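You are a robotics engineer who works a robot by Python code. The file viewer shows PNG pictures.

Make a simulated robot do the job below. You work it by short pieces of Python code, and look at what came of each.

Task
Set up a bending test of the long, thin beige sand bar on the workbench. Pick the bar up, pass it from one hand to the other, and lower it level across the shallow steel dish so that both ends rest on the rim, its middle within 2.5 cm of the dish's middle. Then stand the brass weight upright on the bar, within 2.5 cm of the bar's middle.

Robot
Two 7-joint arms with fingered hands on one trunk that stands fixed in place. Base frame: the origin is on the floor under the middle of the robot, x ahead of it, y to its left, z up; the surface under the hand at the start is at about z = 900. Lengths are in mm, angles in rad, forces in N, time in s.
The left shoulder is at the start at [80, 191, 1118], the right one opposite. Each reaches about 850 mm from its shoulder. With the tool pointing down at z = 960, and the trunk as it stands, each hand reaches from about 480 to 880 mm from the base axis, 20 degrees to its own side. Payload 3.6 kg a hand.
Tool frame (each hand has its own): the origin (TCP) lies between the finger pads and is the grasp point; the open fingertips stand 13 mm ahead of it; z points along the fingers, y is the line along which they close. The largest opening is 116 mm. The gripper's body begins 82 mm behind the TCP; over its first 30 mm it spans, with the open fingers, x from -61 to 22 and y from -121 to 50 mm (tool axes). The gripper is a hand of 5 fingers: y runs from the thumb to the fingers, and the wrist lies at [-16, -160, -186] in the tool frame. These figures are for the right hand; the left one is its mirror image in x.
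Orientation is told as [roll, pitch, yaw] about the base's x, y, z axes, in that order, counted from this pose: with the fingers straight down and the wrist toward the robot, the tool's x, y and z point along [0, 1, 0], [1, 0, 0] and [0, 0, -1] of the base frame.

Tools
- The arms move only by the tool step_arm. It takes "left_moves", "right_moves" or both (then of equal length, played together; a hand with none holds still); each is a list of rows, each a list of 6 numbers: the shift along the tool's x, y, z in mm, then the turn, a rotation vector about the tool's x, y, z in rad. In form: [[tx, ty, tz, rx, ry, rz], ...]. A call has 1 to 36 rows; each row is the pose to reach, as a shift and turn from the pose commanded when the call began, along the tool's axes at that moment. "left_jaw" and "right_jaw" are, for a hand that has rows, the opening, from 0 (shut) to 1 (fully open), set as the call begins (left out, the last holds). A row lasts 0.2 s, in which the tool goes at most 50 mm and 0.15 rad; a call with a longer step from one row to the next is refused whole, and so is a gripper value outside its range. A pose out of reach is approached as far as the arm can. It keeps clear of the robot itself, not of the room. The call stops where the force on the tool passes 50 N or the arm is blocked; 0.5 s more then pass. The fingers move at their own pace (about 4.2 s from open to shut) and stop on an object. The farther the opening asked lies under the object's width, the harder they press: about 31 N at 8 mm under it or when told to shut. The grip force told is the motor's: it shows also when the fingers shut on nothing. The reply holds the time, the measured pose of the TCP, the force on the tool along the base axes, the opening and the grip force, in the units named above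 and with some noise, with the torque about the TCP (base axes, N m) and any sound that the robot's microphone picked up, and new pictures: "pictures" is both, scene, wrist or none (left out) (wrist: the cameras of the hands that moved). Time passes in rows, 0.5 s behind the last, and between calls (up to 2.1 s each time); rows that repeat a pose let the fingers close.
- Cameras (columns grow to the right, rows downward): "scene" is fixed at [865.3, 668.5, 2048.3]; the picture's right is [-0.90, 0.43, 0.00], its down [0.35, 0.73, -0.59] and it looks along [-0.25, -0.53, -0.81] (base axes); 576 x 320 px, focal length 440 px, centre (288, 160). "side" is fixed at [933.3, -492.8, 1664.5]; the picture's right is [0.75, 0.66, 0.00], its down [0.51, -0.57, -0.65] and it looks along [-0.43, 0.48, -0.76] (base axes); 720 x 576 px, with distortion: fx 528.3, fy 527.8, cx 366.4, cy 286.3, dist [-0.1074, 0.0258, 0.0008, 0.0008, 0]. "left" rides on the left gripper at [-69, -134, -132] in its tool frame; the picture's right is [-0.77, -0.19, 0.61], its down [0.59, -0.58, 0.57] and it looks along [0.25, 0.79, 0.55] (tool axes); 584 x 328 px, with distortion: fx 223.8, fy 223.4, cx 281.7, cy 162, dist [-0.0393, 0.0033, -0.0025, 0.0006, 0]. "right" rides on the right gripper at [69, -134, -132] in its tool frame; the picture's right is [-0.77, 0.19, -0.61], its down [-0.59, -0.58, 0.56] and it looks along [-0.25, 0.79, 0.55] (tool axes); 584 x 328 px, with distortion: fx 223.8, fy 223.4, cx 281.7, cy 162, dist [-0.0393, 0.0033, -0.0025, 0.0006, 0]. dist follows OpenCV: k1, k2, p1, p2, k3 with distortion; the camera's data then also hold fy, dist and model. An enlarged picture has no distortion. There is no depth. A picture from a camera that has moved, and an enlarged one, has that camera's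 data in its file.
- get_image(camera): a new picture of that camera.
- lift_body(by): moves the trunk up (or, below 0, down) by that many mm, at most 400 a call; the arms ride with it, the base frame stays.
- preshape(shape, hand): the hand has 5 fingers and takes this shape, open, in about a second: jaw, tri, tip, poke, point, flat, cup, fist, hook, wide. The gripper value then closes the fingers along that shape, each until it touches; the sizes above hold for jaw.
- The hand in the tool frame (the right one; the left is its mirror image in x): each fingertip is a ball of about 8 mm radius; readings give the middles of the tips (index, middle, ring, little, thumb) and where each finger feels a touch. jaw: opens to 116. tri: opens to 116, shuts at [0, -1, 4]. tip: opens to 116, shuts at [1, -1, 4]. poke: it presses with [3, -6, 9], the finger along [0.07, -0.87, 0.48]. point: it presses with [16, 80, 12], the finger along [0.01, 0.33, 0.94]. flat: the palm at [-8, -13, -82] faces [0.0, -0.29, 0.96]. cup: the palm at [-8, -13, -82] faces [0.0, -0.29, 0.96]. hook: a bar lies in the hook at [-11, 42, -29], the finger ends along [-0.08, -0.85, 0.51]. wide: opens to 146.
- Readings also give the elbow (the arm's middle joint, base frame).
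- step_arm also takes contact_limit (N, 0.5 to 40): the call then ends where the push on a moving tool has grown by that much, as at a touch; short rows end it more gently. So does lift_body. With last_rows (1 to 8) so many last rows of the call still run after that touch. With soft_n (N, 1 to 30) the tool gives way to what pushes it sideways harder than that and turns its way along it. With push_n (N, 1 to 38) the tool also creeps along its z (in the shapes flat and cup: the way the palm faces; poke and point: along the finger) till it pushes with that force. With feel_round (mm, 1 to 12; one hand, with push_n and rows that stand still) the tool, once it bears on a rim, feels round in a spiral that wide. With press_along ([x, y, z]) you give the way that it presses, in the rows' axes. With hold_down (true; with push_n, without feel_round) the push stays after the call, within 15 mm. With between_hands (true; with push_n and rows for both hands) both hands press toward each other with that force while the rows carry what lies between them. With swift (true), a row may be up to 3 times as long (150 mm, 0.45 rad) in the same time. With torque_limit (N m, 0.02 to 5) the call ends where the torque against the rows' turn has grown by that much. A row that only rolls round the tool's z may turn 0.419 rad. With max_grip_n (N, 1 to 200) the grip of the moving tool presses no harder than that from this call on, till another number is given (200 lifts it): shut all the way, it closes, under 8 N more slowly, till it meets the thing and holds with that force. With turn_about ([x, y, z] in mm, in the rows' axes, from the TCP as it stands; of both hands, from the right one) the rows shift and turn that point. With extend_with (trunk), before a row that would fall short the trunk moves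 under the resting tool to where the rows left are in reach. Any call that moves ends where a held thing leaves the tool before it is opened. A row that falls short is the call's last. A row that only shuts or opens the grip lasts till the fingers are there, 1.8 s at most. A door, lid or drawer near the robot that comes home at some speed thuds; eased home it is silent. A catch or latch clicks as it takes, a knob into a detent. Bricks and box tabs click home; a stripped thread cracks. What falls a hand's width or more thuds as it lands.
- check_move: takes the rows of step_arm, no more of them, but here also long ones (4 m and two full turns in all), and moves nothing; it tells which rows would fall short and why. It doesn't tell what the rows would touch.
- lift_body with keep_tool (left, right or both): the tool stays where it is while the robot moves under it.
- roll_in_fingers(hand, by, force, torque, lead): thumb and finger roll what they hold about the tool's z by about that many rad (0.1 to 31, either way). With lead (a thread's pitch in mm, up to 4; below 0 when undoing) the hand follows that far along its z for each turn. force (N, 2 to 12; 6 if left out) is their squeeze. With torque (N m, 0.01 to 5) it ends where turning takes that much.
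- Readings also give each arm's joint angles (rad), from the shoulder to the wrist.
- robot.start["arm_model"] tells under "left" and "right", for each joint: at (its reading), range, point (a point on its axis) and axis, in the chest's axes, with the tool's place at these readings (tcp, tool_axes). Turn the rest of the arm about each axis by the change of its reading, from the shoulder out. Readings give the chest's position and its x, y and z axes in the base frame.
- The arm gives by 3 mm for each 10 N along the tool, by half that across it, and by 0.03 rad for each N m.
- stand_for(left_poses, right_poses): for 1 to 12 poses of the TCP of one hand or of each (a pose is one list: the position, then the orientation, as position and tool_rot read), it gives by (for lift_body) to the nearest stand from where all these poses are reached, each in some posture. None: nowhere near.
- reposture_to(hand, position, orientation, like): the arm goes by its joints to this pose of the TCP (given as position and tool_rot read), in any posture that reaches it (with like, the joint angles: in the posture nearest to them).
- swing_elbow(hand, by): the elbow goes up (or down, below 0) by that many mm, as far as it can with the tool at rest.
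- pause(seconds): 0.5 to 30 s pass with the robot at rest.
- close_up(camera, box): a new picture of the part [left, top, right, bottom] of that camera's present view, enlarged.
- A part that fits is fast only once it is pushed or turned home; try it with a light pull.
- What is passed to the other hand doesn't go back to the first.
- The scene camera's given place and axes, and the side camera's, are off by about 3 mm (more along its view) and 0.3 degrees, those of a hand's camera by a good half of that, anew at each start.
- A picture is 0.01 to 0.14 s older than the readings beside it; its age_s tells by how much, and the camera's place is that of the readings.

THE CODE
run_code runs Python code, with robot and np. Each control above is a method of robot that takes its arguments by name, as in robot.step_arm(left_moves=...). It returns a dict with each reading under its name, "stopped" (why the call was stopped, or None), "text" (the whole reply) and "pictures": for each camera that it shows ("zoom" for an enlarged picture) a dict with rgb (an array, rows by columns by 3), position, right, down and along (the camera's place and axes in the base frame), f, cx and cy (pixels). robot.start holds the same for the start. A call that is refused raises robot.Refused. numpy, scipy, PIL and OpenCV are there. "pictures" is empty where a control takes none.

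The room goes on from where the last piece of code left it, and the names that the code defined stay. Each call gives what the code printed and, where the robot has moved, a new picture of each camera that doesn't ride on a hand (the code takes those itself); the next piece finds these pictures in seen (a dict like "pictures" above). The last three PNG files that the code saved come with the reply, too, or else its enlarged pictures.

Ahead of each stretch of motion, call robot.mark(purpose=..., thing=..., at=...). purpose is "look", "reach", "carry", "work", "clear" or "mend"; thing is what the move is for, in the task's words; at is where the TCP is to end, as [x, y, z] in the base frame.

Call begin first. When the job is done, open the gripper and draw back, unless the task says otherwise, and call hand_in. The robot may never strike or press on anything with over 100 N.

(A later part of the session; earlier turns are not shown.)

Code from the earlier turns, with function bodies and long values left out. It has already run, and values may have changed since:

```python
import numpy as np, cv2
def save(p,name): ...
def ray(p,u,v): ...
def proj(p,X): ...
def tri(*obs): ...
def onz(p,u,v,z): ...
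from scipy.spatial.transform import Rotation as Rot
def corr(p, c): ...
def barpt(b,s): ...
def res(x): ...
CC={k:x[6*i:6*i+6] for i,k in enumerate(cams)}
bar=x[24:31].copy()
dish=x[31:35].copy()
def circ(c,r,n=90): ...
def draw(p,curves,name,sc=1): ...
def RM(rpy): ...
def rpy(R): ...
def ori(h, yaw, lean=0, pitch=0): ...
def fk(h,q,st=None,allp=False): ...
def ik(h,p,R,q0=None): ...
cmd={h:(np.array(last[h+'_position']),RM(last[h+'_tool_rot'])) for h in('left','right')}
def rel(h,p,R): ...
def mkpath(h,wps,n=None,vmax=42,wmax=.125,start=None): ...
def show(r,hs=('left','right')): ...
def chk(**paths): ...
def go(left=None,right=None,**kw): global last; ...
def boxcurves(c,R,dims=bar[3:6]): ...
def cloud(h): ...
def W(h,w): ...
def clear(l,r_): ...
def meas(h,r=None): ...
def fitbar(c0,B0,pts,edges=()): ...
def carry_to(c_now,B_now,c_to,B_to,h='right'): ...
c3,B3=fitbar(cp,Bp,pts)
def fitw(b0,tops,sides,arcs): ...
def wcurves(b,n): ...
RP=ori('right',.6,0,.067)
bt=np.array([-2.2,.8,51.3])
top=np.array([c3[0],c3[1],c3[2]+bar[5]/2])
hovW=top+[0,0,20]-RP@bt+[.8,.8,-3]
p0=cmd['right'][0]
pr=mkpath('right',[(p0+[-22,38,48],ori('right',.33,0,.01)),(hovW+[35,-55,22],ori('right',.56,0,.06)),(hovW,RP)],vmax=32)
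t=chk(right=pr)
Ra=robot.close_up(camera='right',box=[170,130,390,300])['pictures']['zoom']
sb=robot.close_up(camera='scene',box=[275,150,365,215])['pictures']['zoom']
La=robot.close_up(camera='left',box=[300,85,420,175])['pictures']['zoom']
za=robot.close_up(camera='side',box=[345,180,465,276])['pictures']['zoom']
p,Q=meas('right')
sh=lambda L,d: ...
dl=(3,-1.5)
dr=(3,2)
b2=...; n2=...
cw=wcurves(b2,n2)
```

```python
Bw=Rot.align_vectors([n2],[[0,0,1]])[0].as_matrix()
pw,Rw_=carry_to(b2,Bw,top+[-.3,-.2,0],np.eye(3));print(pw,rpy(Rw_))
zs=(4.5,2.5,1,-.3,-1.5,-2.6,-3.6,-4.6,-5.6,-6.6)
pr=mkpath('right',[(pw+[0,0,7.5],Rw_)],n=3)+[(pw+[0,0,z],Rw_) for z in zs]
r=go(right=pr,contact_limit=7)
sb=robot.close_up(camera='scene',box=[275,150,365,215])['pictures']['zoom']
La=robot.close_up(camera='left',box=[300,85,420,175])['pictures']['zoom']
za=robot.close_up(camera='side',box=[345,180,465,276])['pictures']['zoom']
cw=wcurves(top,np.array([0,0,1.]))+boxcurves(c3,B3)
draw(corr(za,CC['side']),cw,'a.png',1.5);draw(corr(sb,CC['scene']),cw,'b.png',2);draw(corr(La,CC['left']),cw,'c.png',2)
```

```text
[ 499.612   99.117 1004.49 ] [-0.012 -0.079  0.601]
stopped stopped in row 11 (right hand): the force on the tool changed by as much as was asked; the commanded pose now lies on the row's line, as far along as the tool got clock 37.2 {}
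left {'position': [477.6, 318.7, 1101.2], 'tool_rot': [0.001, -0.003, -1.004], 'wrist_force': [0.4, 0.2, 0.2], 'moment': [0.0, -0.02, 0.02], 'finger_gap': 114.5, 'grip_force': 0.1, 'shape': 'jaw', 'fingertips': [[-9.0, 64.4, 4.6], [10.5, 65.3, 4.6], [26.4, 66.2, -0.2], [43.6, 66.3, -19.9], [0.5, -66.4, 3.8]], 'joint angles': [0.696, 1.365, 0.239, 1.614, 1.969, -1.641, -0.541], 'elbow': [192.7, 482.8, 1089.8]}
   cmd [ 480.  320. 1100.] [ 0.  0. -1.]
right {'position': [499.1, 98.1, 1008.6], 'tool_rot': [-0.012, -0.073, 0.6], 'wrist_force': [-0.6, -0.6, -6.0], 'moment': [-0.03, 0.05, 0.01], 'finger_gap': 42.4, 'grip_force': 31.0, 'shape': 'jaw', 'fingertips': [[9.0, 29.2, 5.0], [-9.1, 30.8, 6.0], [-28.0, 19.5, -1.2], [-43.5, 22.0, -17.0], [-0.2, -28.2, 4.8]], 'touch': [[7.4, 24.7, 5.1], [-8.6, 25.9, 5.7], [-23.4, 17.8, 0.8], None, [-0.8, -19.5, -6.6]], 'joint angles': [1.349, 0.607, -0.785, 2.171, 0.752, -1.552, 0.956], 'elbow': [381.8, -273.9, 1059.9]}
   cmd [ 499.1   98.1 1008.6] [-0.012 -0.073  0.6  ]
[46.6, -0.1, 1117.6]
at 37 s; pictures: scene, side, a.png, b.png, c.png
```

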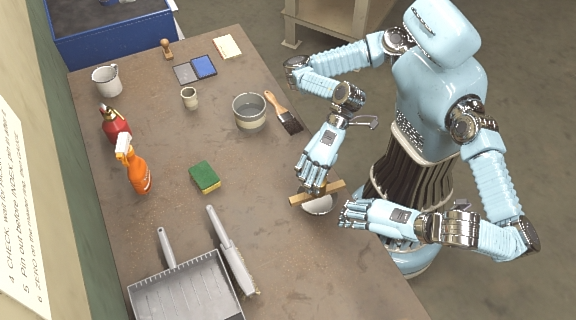

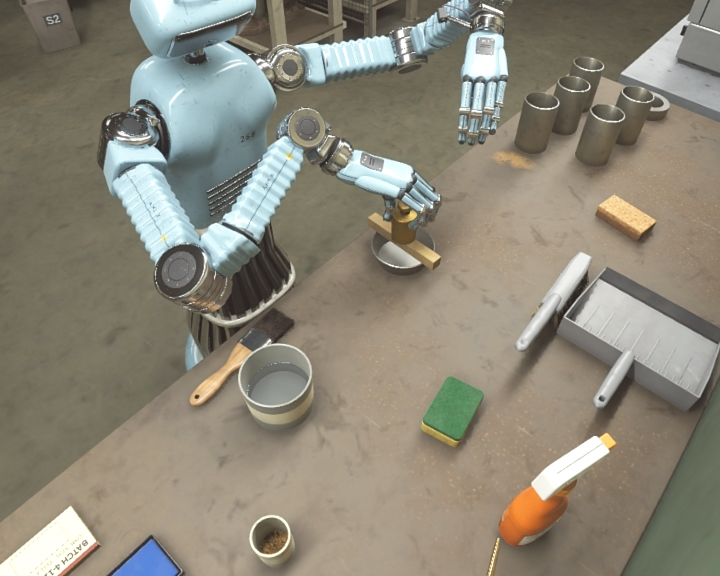

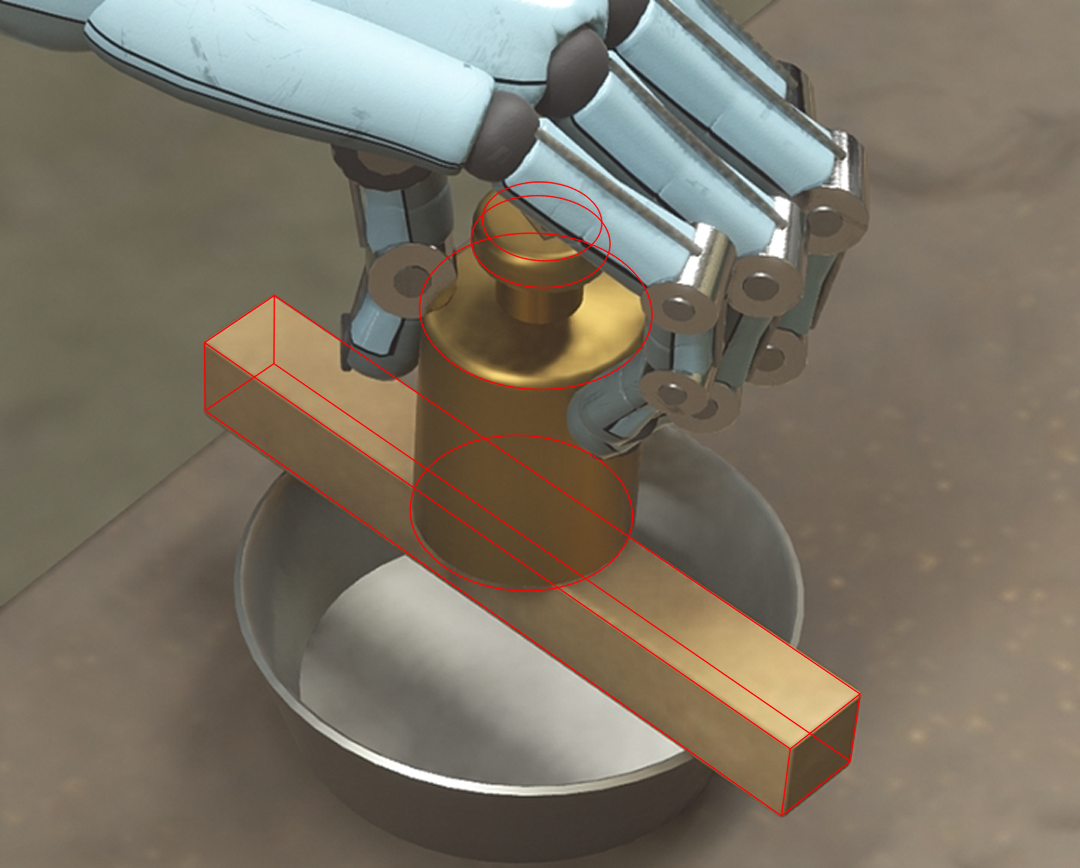

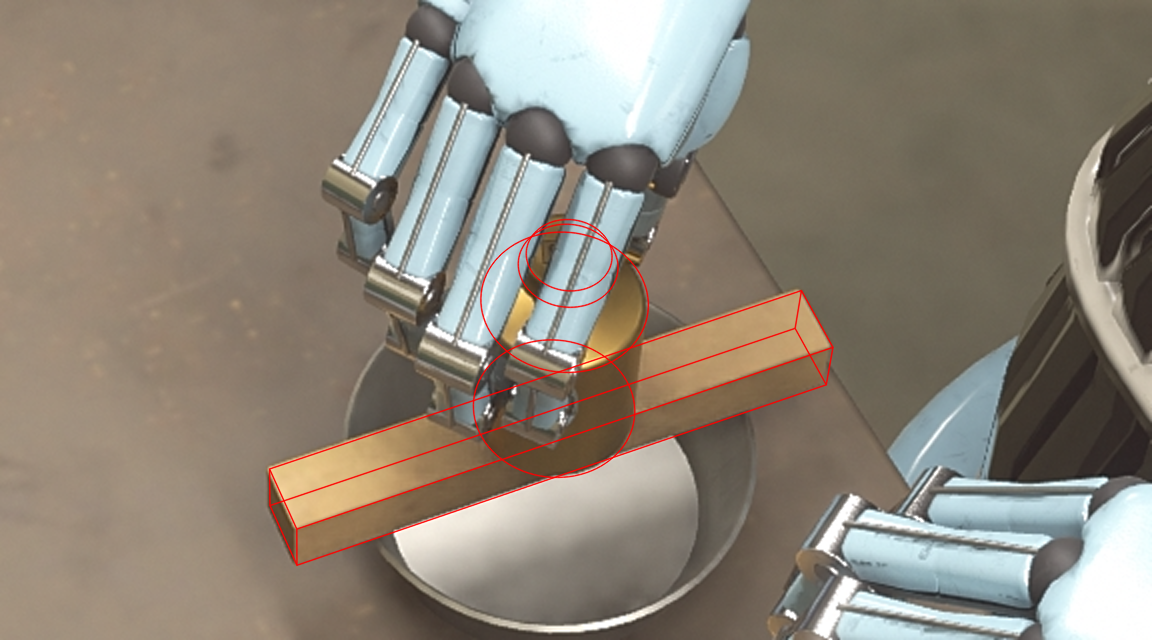

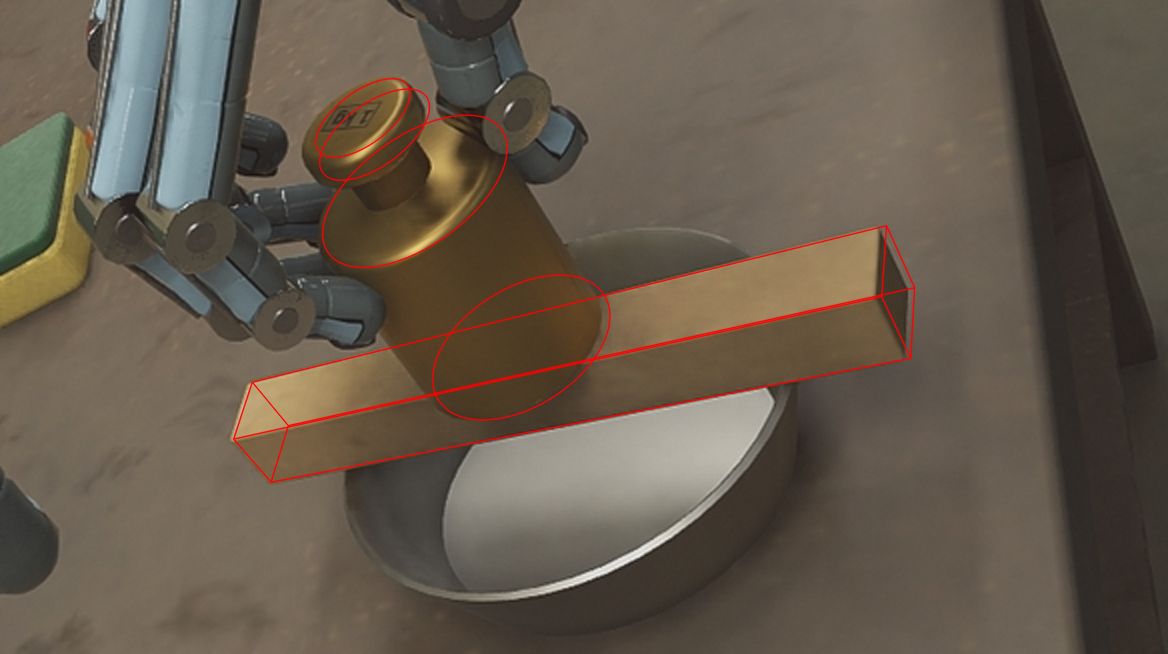

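```python
p0,Q0=cmd['right']
endR=np.array([520,-130,1130.]);RendR=ori('right',.35)
robot.mark(purpose='clear',thing='brass weight',at=[float(v) for v in endR])
r=go(right=[(p0+[0,0,-1.6],Q0)]*6,right_jaw=.72)
La=robot.close_up(camera='left',box=[300,85,420,175])['pictures']['zoom']
za=robot.close_up(camera='side',box=[345,180,465,276])['pictures']['zoom']
draw(corr(za,CC['side']),cw,'a.png',1.5);draw(corr(La,CC['left']),cw,'c.png',2)
```

```text
stopped None clock 38.4 {}
left {'position': [476.9, 318.6, 1100.0], 'tool_rot': [0.003, -0.003, -1.004], 'wrist_force': [1.0, -0.3, -0.4], 'mean force': [0.12, -0.01, 0.21], 'moment': [0.01, -0.02, 0.04], 'finger_gap': 114.5, 'grip_force': 0.1, 'shape': 'jaw', 'fingertips': [[-9.0, 64.4, 4.6], [10.5, 65.3, 4.6], [26.4, 66.2, -0.2], [43.6, 66.3, -19.9], [0.5, -66.4, 3.8]], 'joint angles': [0.695, 1.367, 0.239, 1.614, 1.969, -1.641, -0.541], 'elbow': [190.7, 480.3, 1091.2]}
   cmd [ 480.  320. 1100.] [ 0.  0. -1.]
right {'position': [500.1, 97.1, 1006.6], 'tool_rot': [-0.012, -0.075, 0.6], 'wrist_force': [0.4, 0.2, -0.8], 'mean force': [-0.06, -0.25, 0.44], 'moment': [-0.03, 0.0, 0.04], 'finger_gap': 84.1, 'grip_force': 0.0, 'shape': 'jaw', 'fingertips': [[8.7, 50.4, 3.9], [-8.8, 49.2, 4.5], [-27.8, 50.3, 0.4], [-43.8, 52.7, -17.1], [0.5, -51.5, 3.5]], 'joint angles': [1.342, 0.607, -0.789, 2.171, 0.745, -1.546, 0.956], 'elbow': [378.0, -275.7, 1057.3]}
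   cmd [ 499.1   98.1 1007. ] [-0.012 -0.073  0.6  ]
[46.2, 0.8, 1117.8]
at 38 s; pictures: scene, side, a.png, c.png
```

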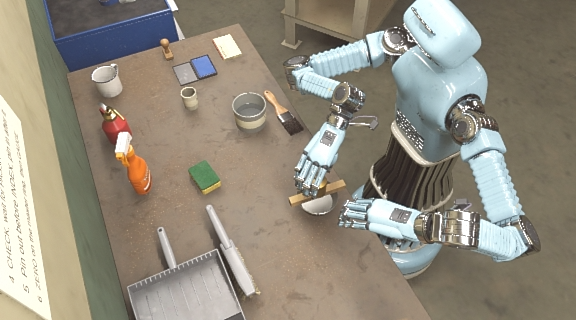

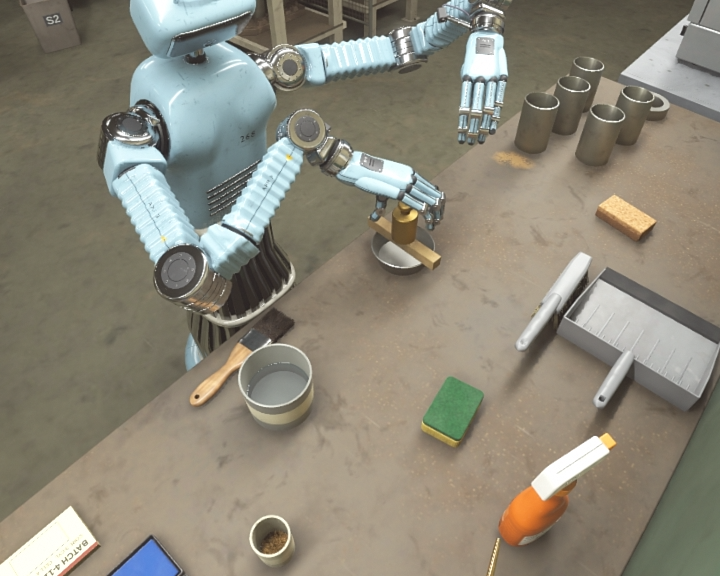

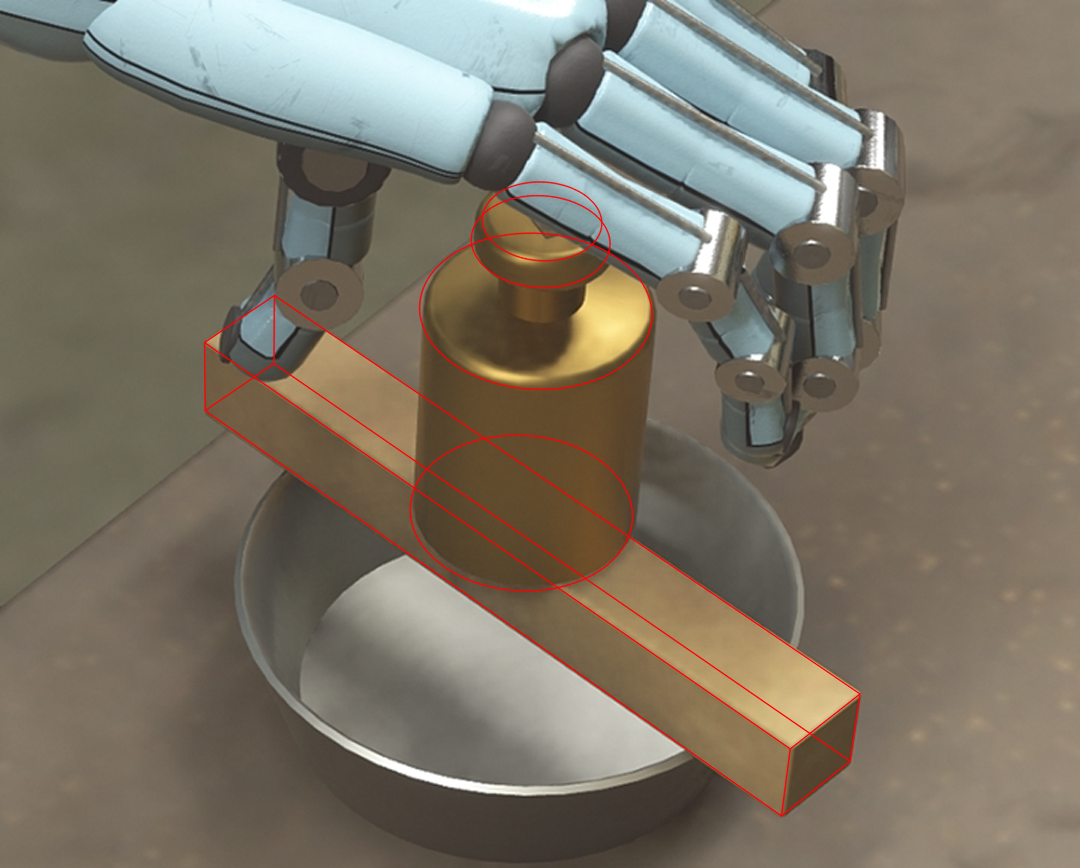

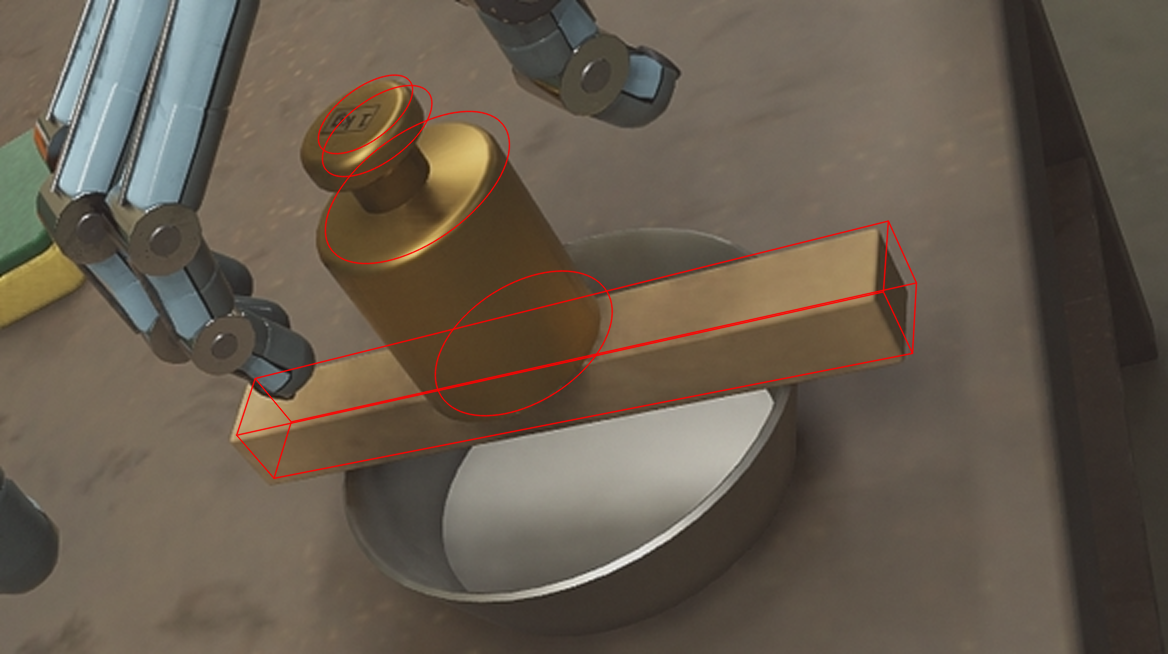

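```python
p0,Q0=cmd['right']
pr=mkpath('right',[(p0+[0,0,68],Q0),(p0+[6,-45,108],ori('right',.56,0,.06)),(endR,RendR)],vmax=38)
for w in pr: print(w[0])
t=chk(right=pr);print(t)
if t.startswith('every'):
    r=go(right=pr,right_jaw=1)
sb=robot.close_up(camera='scene',box=[275,155,365,220])['pictures']['zoom']
La=robot.close_up(camera='left',box=[300,85,420,175])['pictures']['zoom']
za=robot.close_up(camera='side',box=[345,180,465,276])['pictures']['zoom']
draw(za,[],'a.png',1.5);draw(sb,[],'b.png',2);draw(La,[],'c.png',2)
```

```text
[ 499.1     98.1   1021.384]
[ 499.1     98.1   1050.152]
[ 499.588   94.755 1085.445]
[ 503.247   68.306 1108.979]
[ 507.116   34.084 1118.501]
[ 510.562   -1.356 1123.497]
[ 513.639  -37.023 1126.863]
[ 516.357  -72.82  1128.9  ]
[ 518.386 -103.08  1129.771]
[ 519.547 -122.147 1129.981]
[ 520. -130. 1130.]
every row is in reach
right fingertips at the last pose, as now bent (base frame): [[564.0, -106.0, 1125.0], [569.0, -122.0, 1125.0], [576.0, -140.0, 1129.0], [584.0, -154.0, 1146.0], [472.0, -148.0, 1125.0]]
stopped None clock 41.0 {}
left {'position': [476.8, 318.5, 1100.2], 'tool_rot': [0.003, -0.003, -1.004], 'wrist_force': [0.0, 0.4, 0.5], 'moment': [-0.01, 0.01, -0.02], 'finger_gap': 114.5, 'grip_force': 0.1, 'shape': 'jaw', 'fingertips': [[-9.0, 64.4, 4.6], [10.5, 65.3, 4.6], [26.4, 66.2, -0.2], [43.6, 66.3, -19.9], [0.5, -66.4, 3.8]], 'joint angles': [0.695, 1.367, 0.239, 1.614, 1.969, -1.641, -0.541], 'elbow': [190.7, 480.3, 1091.2]}
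   cmd [ 480.  320. 1100.] [ 0.  0. -1.]
right {'position': [518.6, -129.8, 1128.8], 'tool_rot': [0.005, -0.004, 0.357], 'wrist_force': [-0.5, 0.9, 0.7], 'moment': [0.01, 0.0, -0.02], 'finger_gap': 115.6, 'grip_force': 0.0, 'shape': 'jaw', 'fingertips': [[8.0, 65.7, 4.0], [-8.7, 65.9, 5.2], [-27.7, 66.4, -0.2], [-44.2, 66.0, -20.3], [-0.4, -67.0, 3.5]], 'joint angles': [1.276, 1.087, -0.251, 2.122, 1.262, -1.717, 0.731], 'elbow': [312.8, -406.0, 1118.5]}
   cmd [ 520. -130. 1130.] [0.   0.   0.35]
[46.1, 0.6, 1117.9]
at 41 s; pictures: scene, side, a.png, b.png, c.png
```

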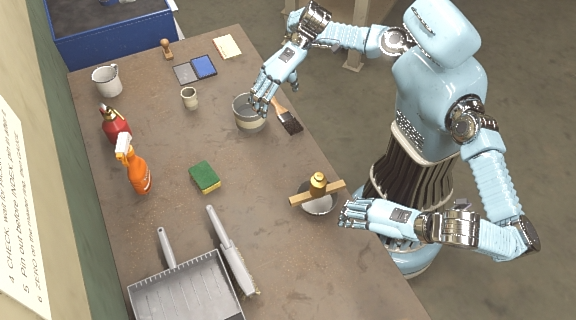

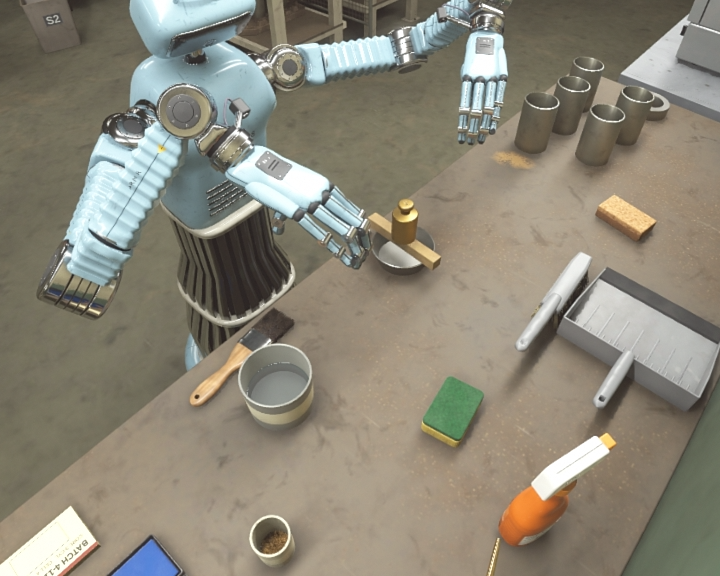

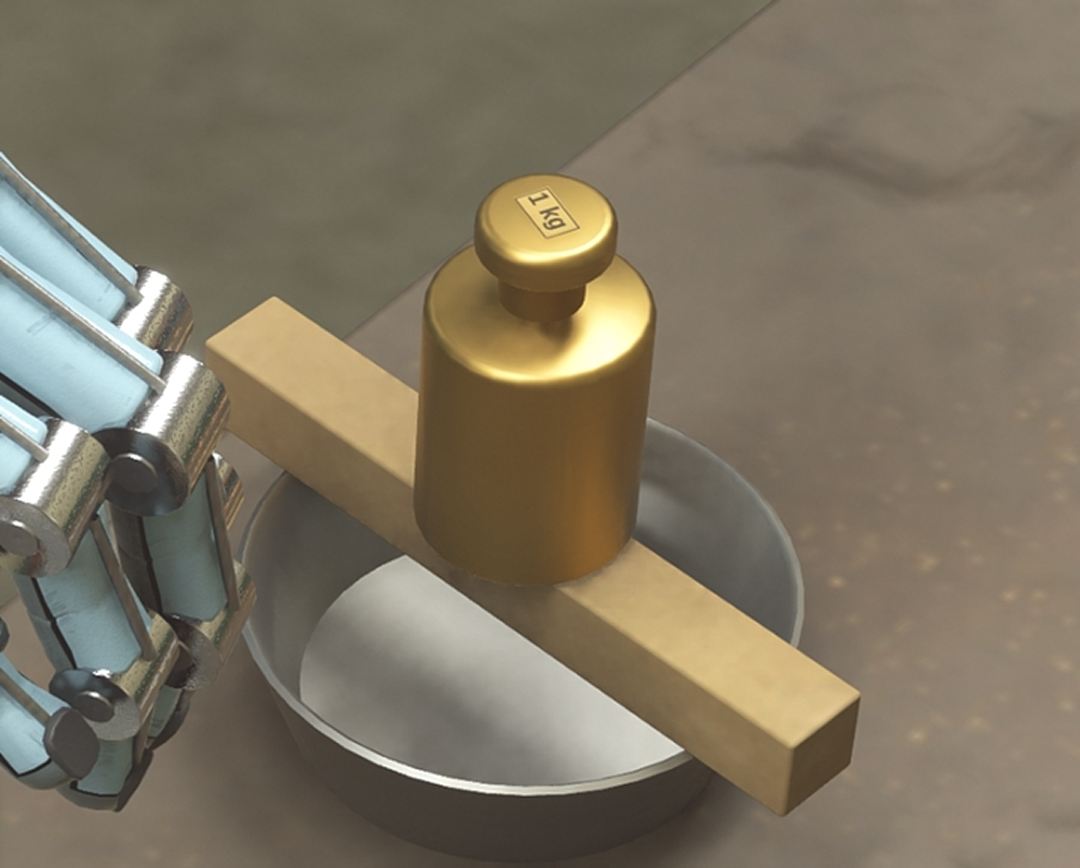

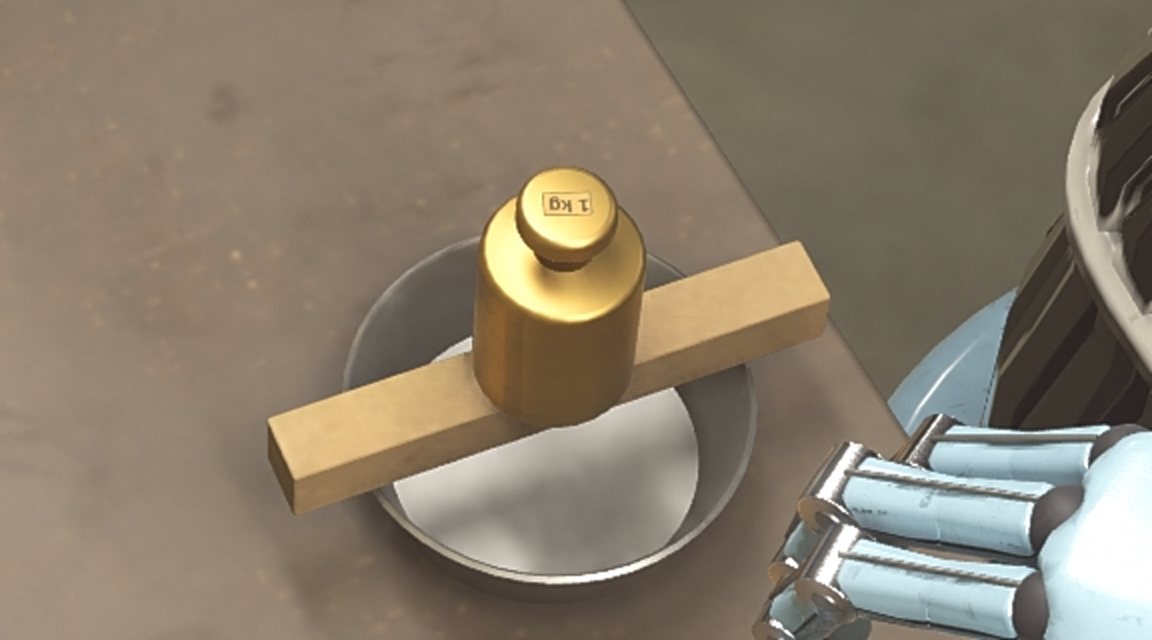

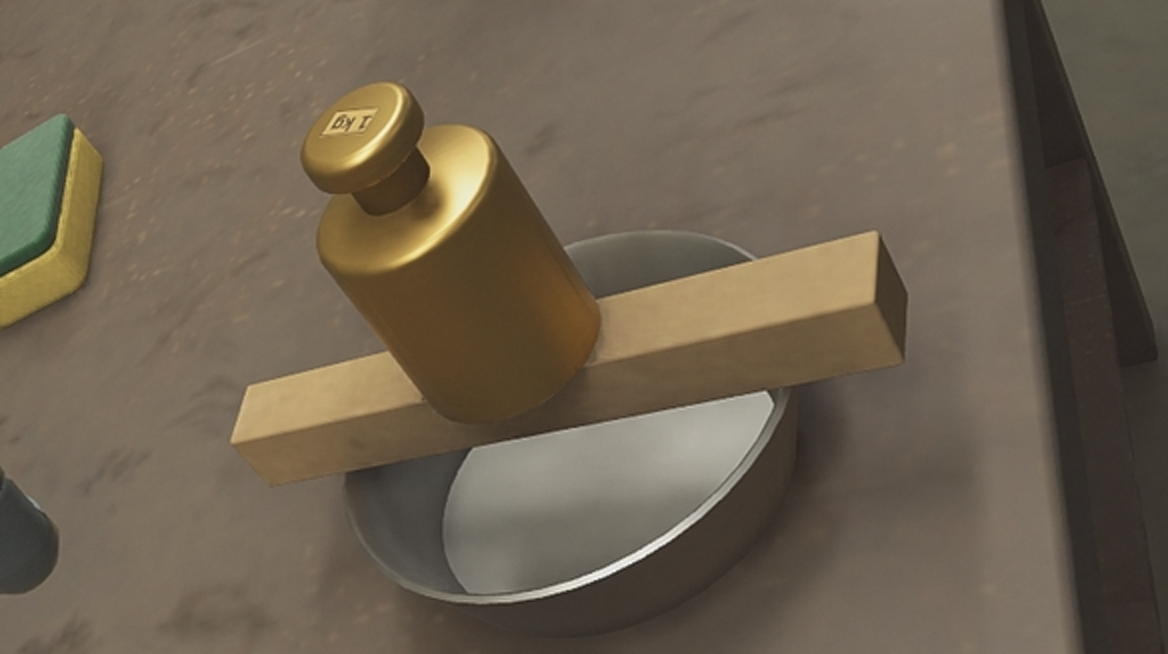

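```python
Z=corr(za,CC['side']);Sb=corr(sb,CC['scene'])
T=lambda a,b:tri((Z,a[0]/1.5,a[1]/1.5),(Sb,b[0]/2,b[1]/2))[0]
wtop=T((547,213),(567,204))
cs4=np.array([T((274,295),(831,298)),T((205,342),(799,240)),T((861,694),(295,479)),T((790,748),(267,419))])
print(cs4,wtop)
print('bar-dish',np.linalg.norm(cs4.mean(0)[:2]-dish[:2]),'weight-bar',np.linalg.norm(wtop[:2]-cs4.mean(0)[:2]))
```

```text
[[418.088 113.741 957.715]
 [416.71   91.784 957.873]
 [589.31  101.059 957.661]
 [587.673  79.189 957.53 ]] [ 503.408   97.293 1040.767]
bar-dish 0.9368495952083216 weight-bar 0.9675936405909569
at 41 s; pictures: none, as the robot has not moved
```

Request:
hand_in()

```text
Handed in.
```

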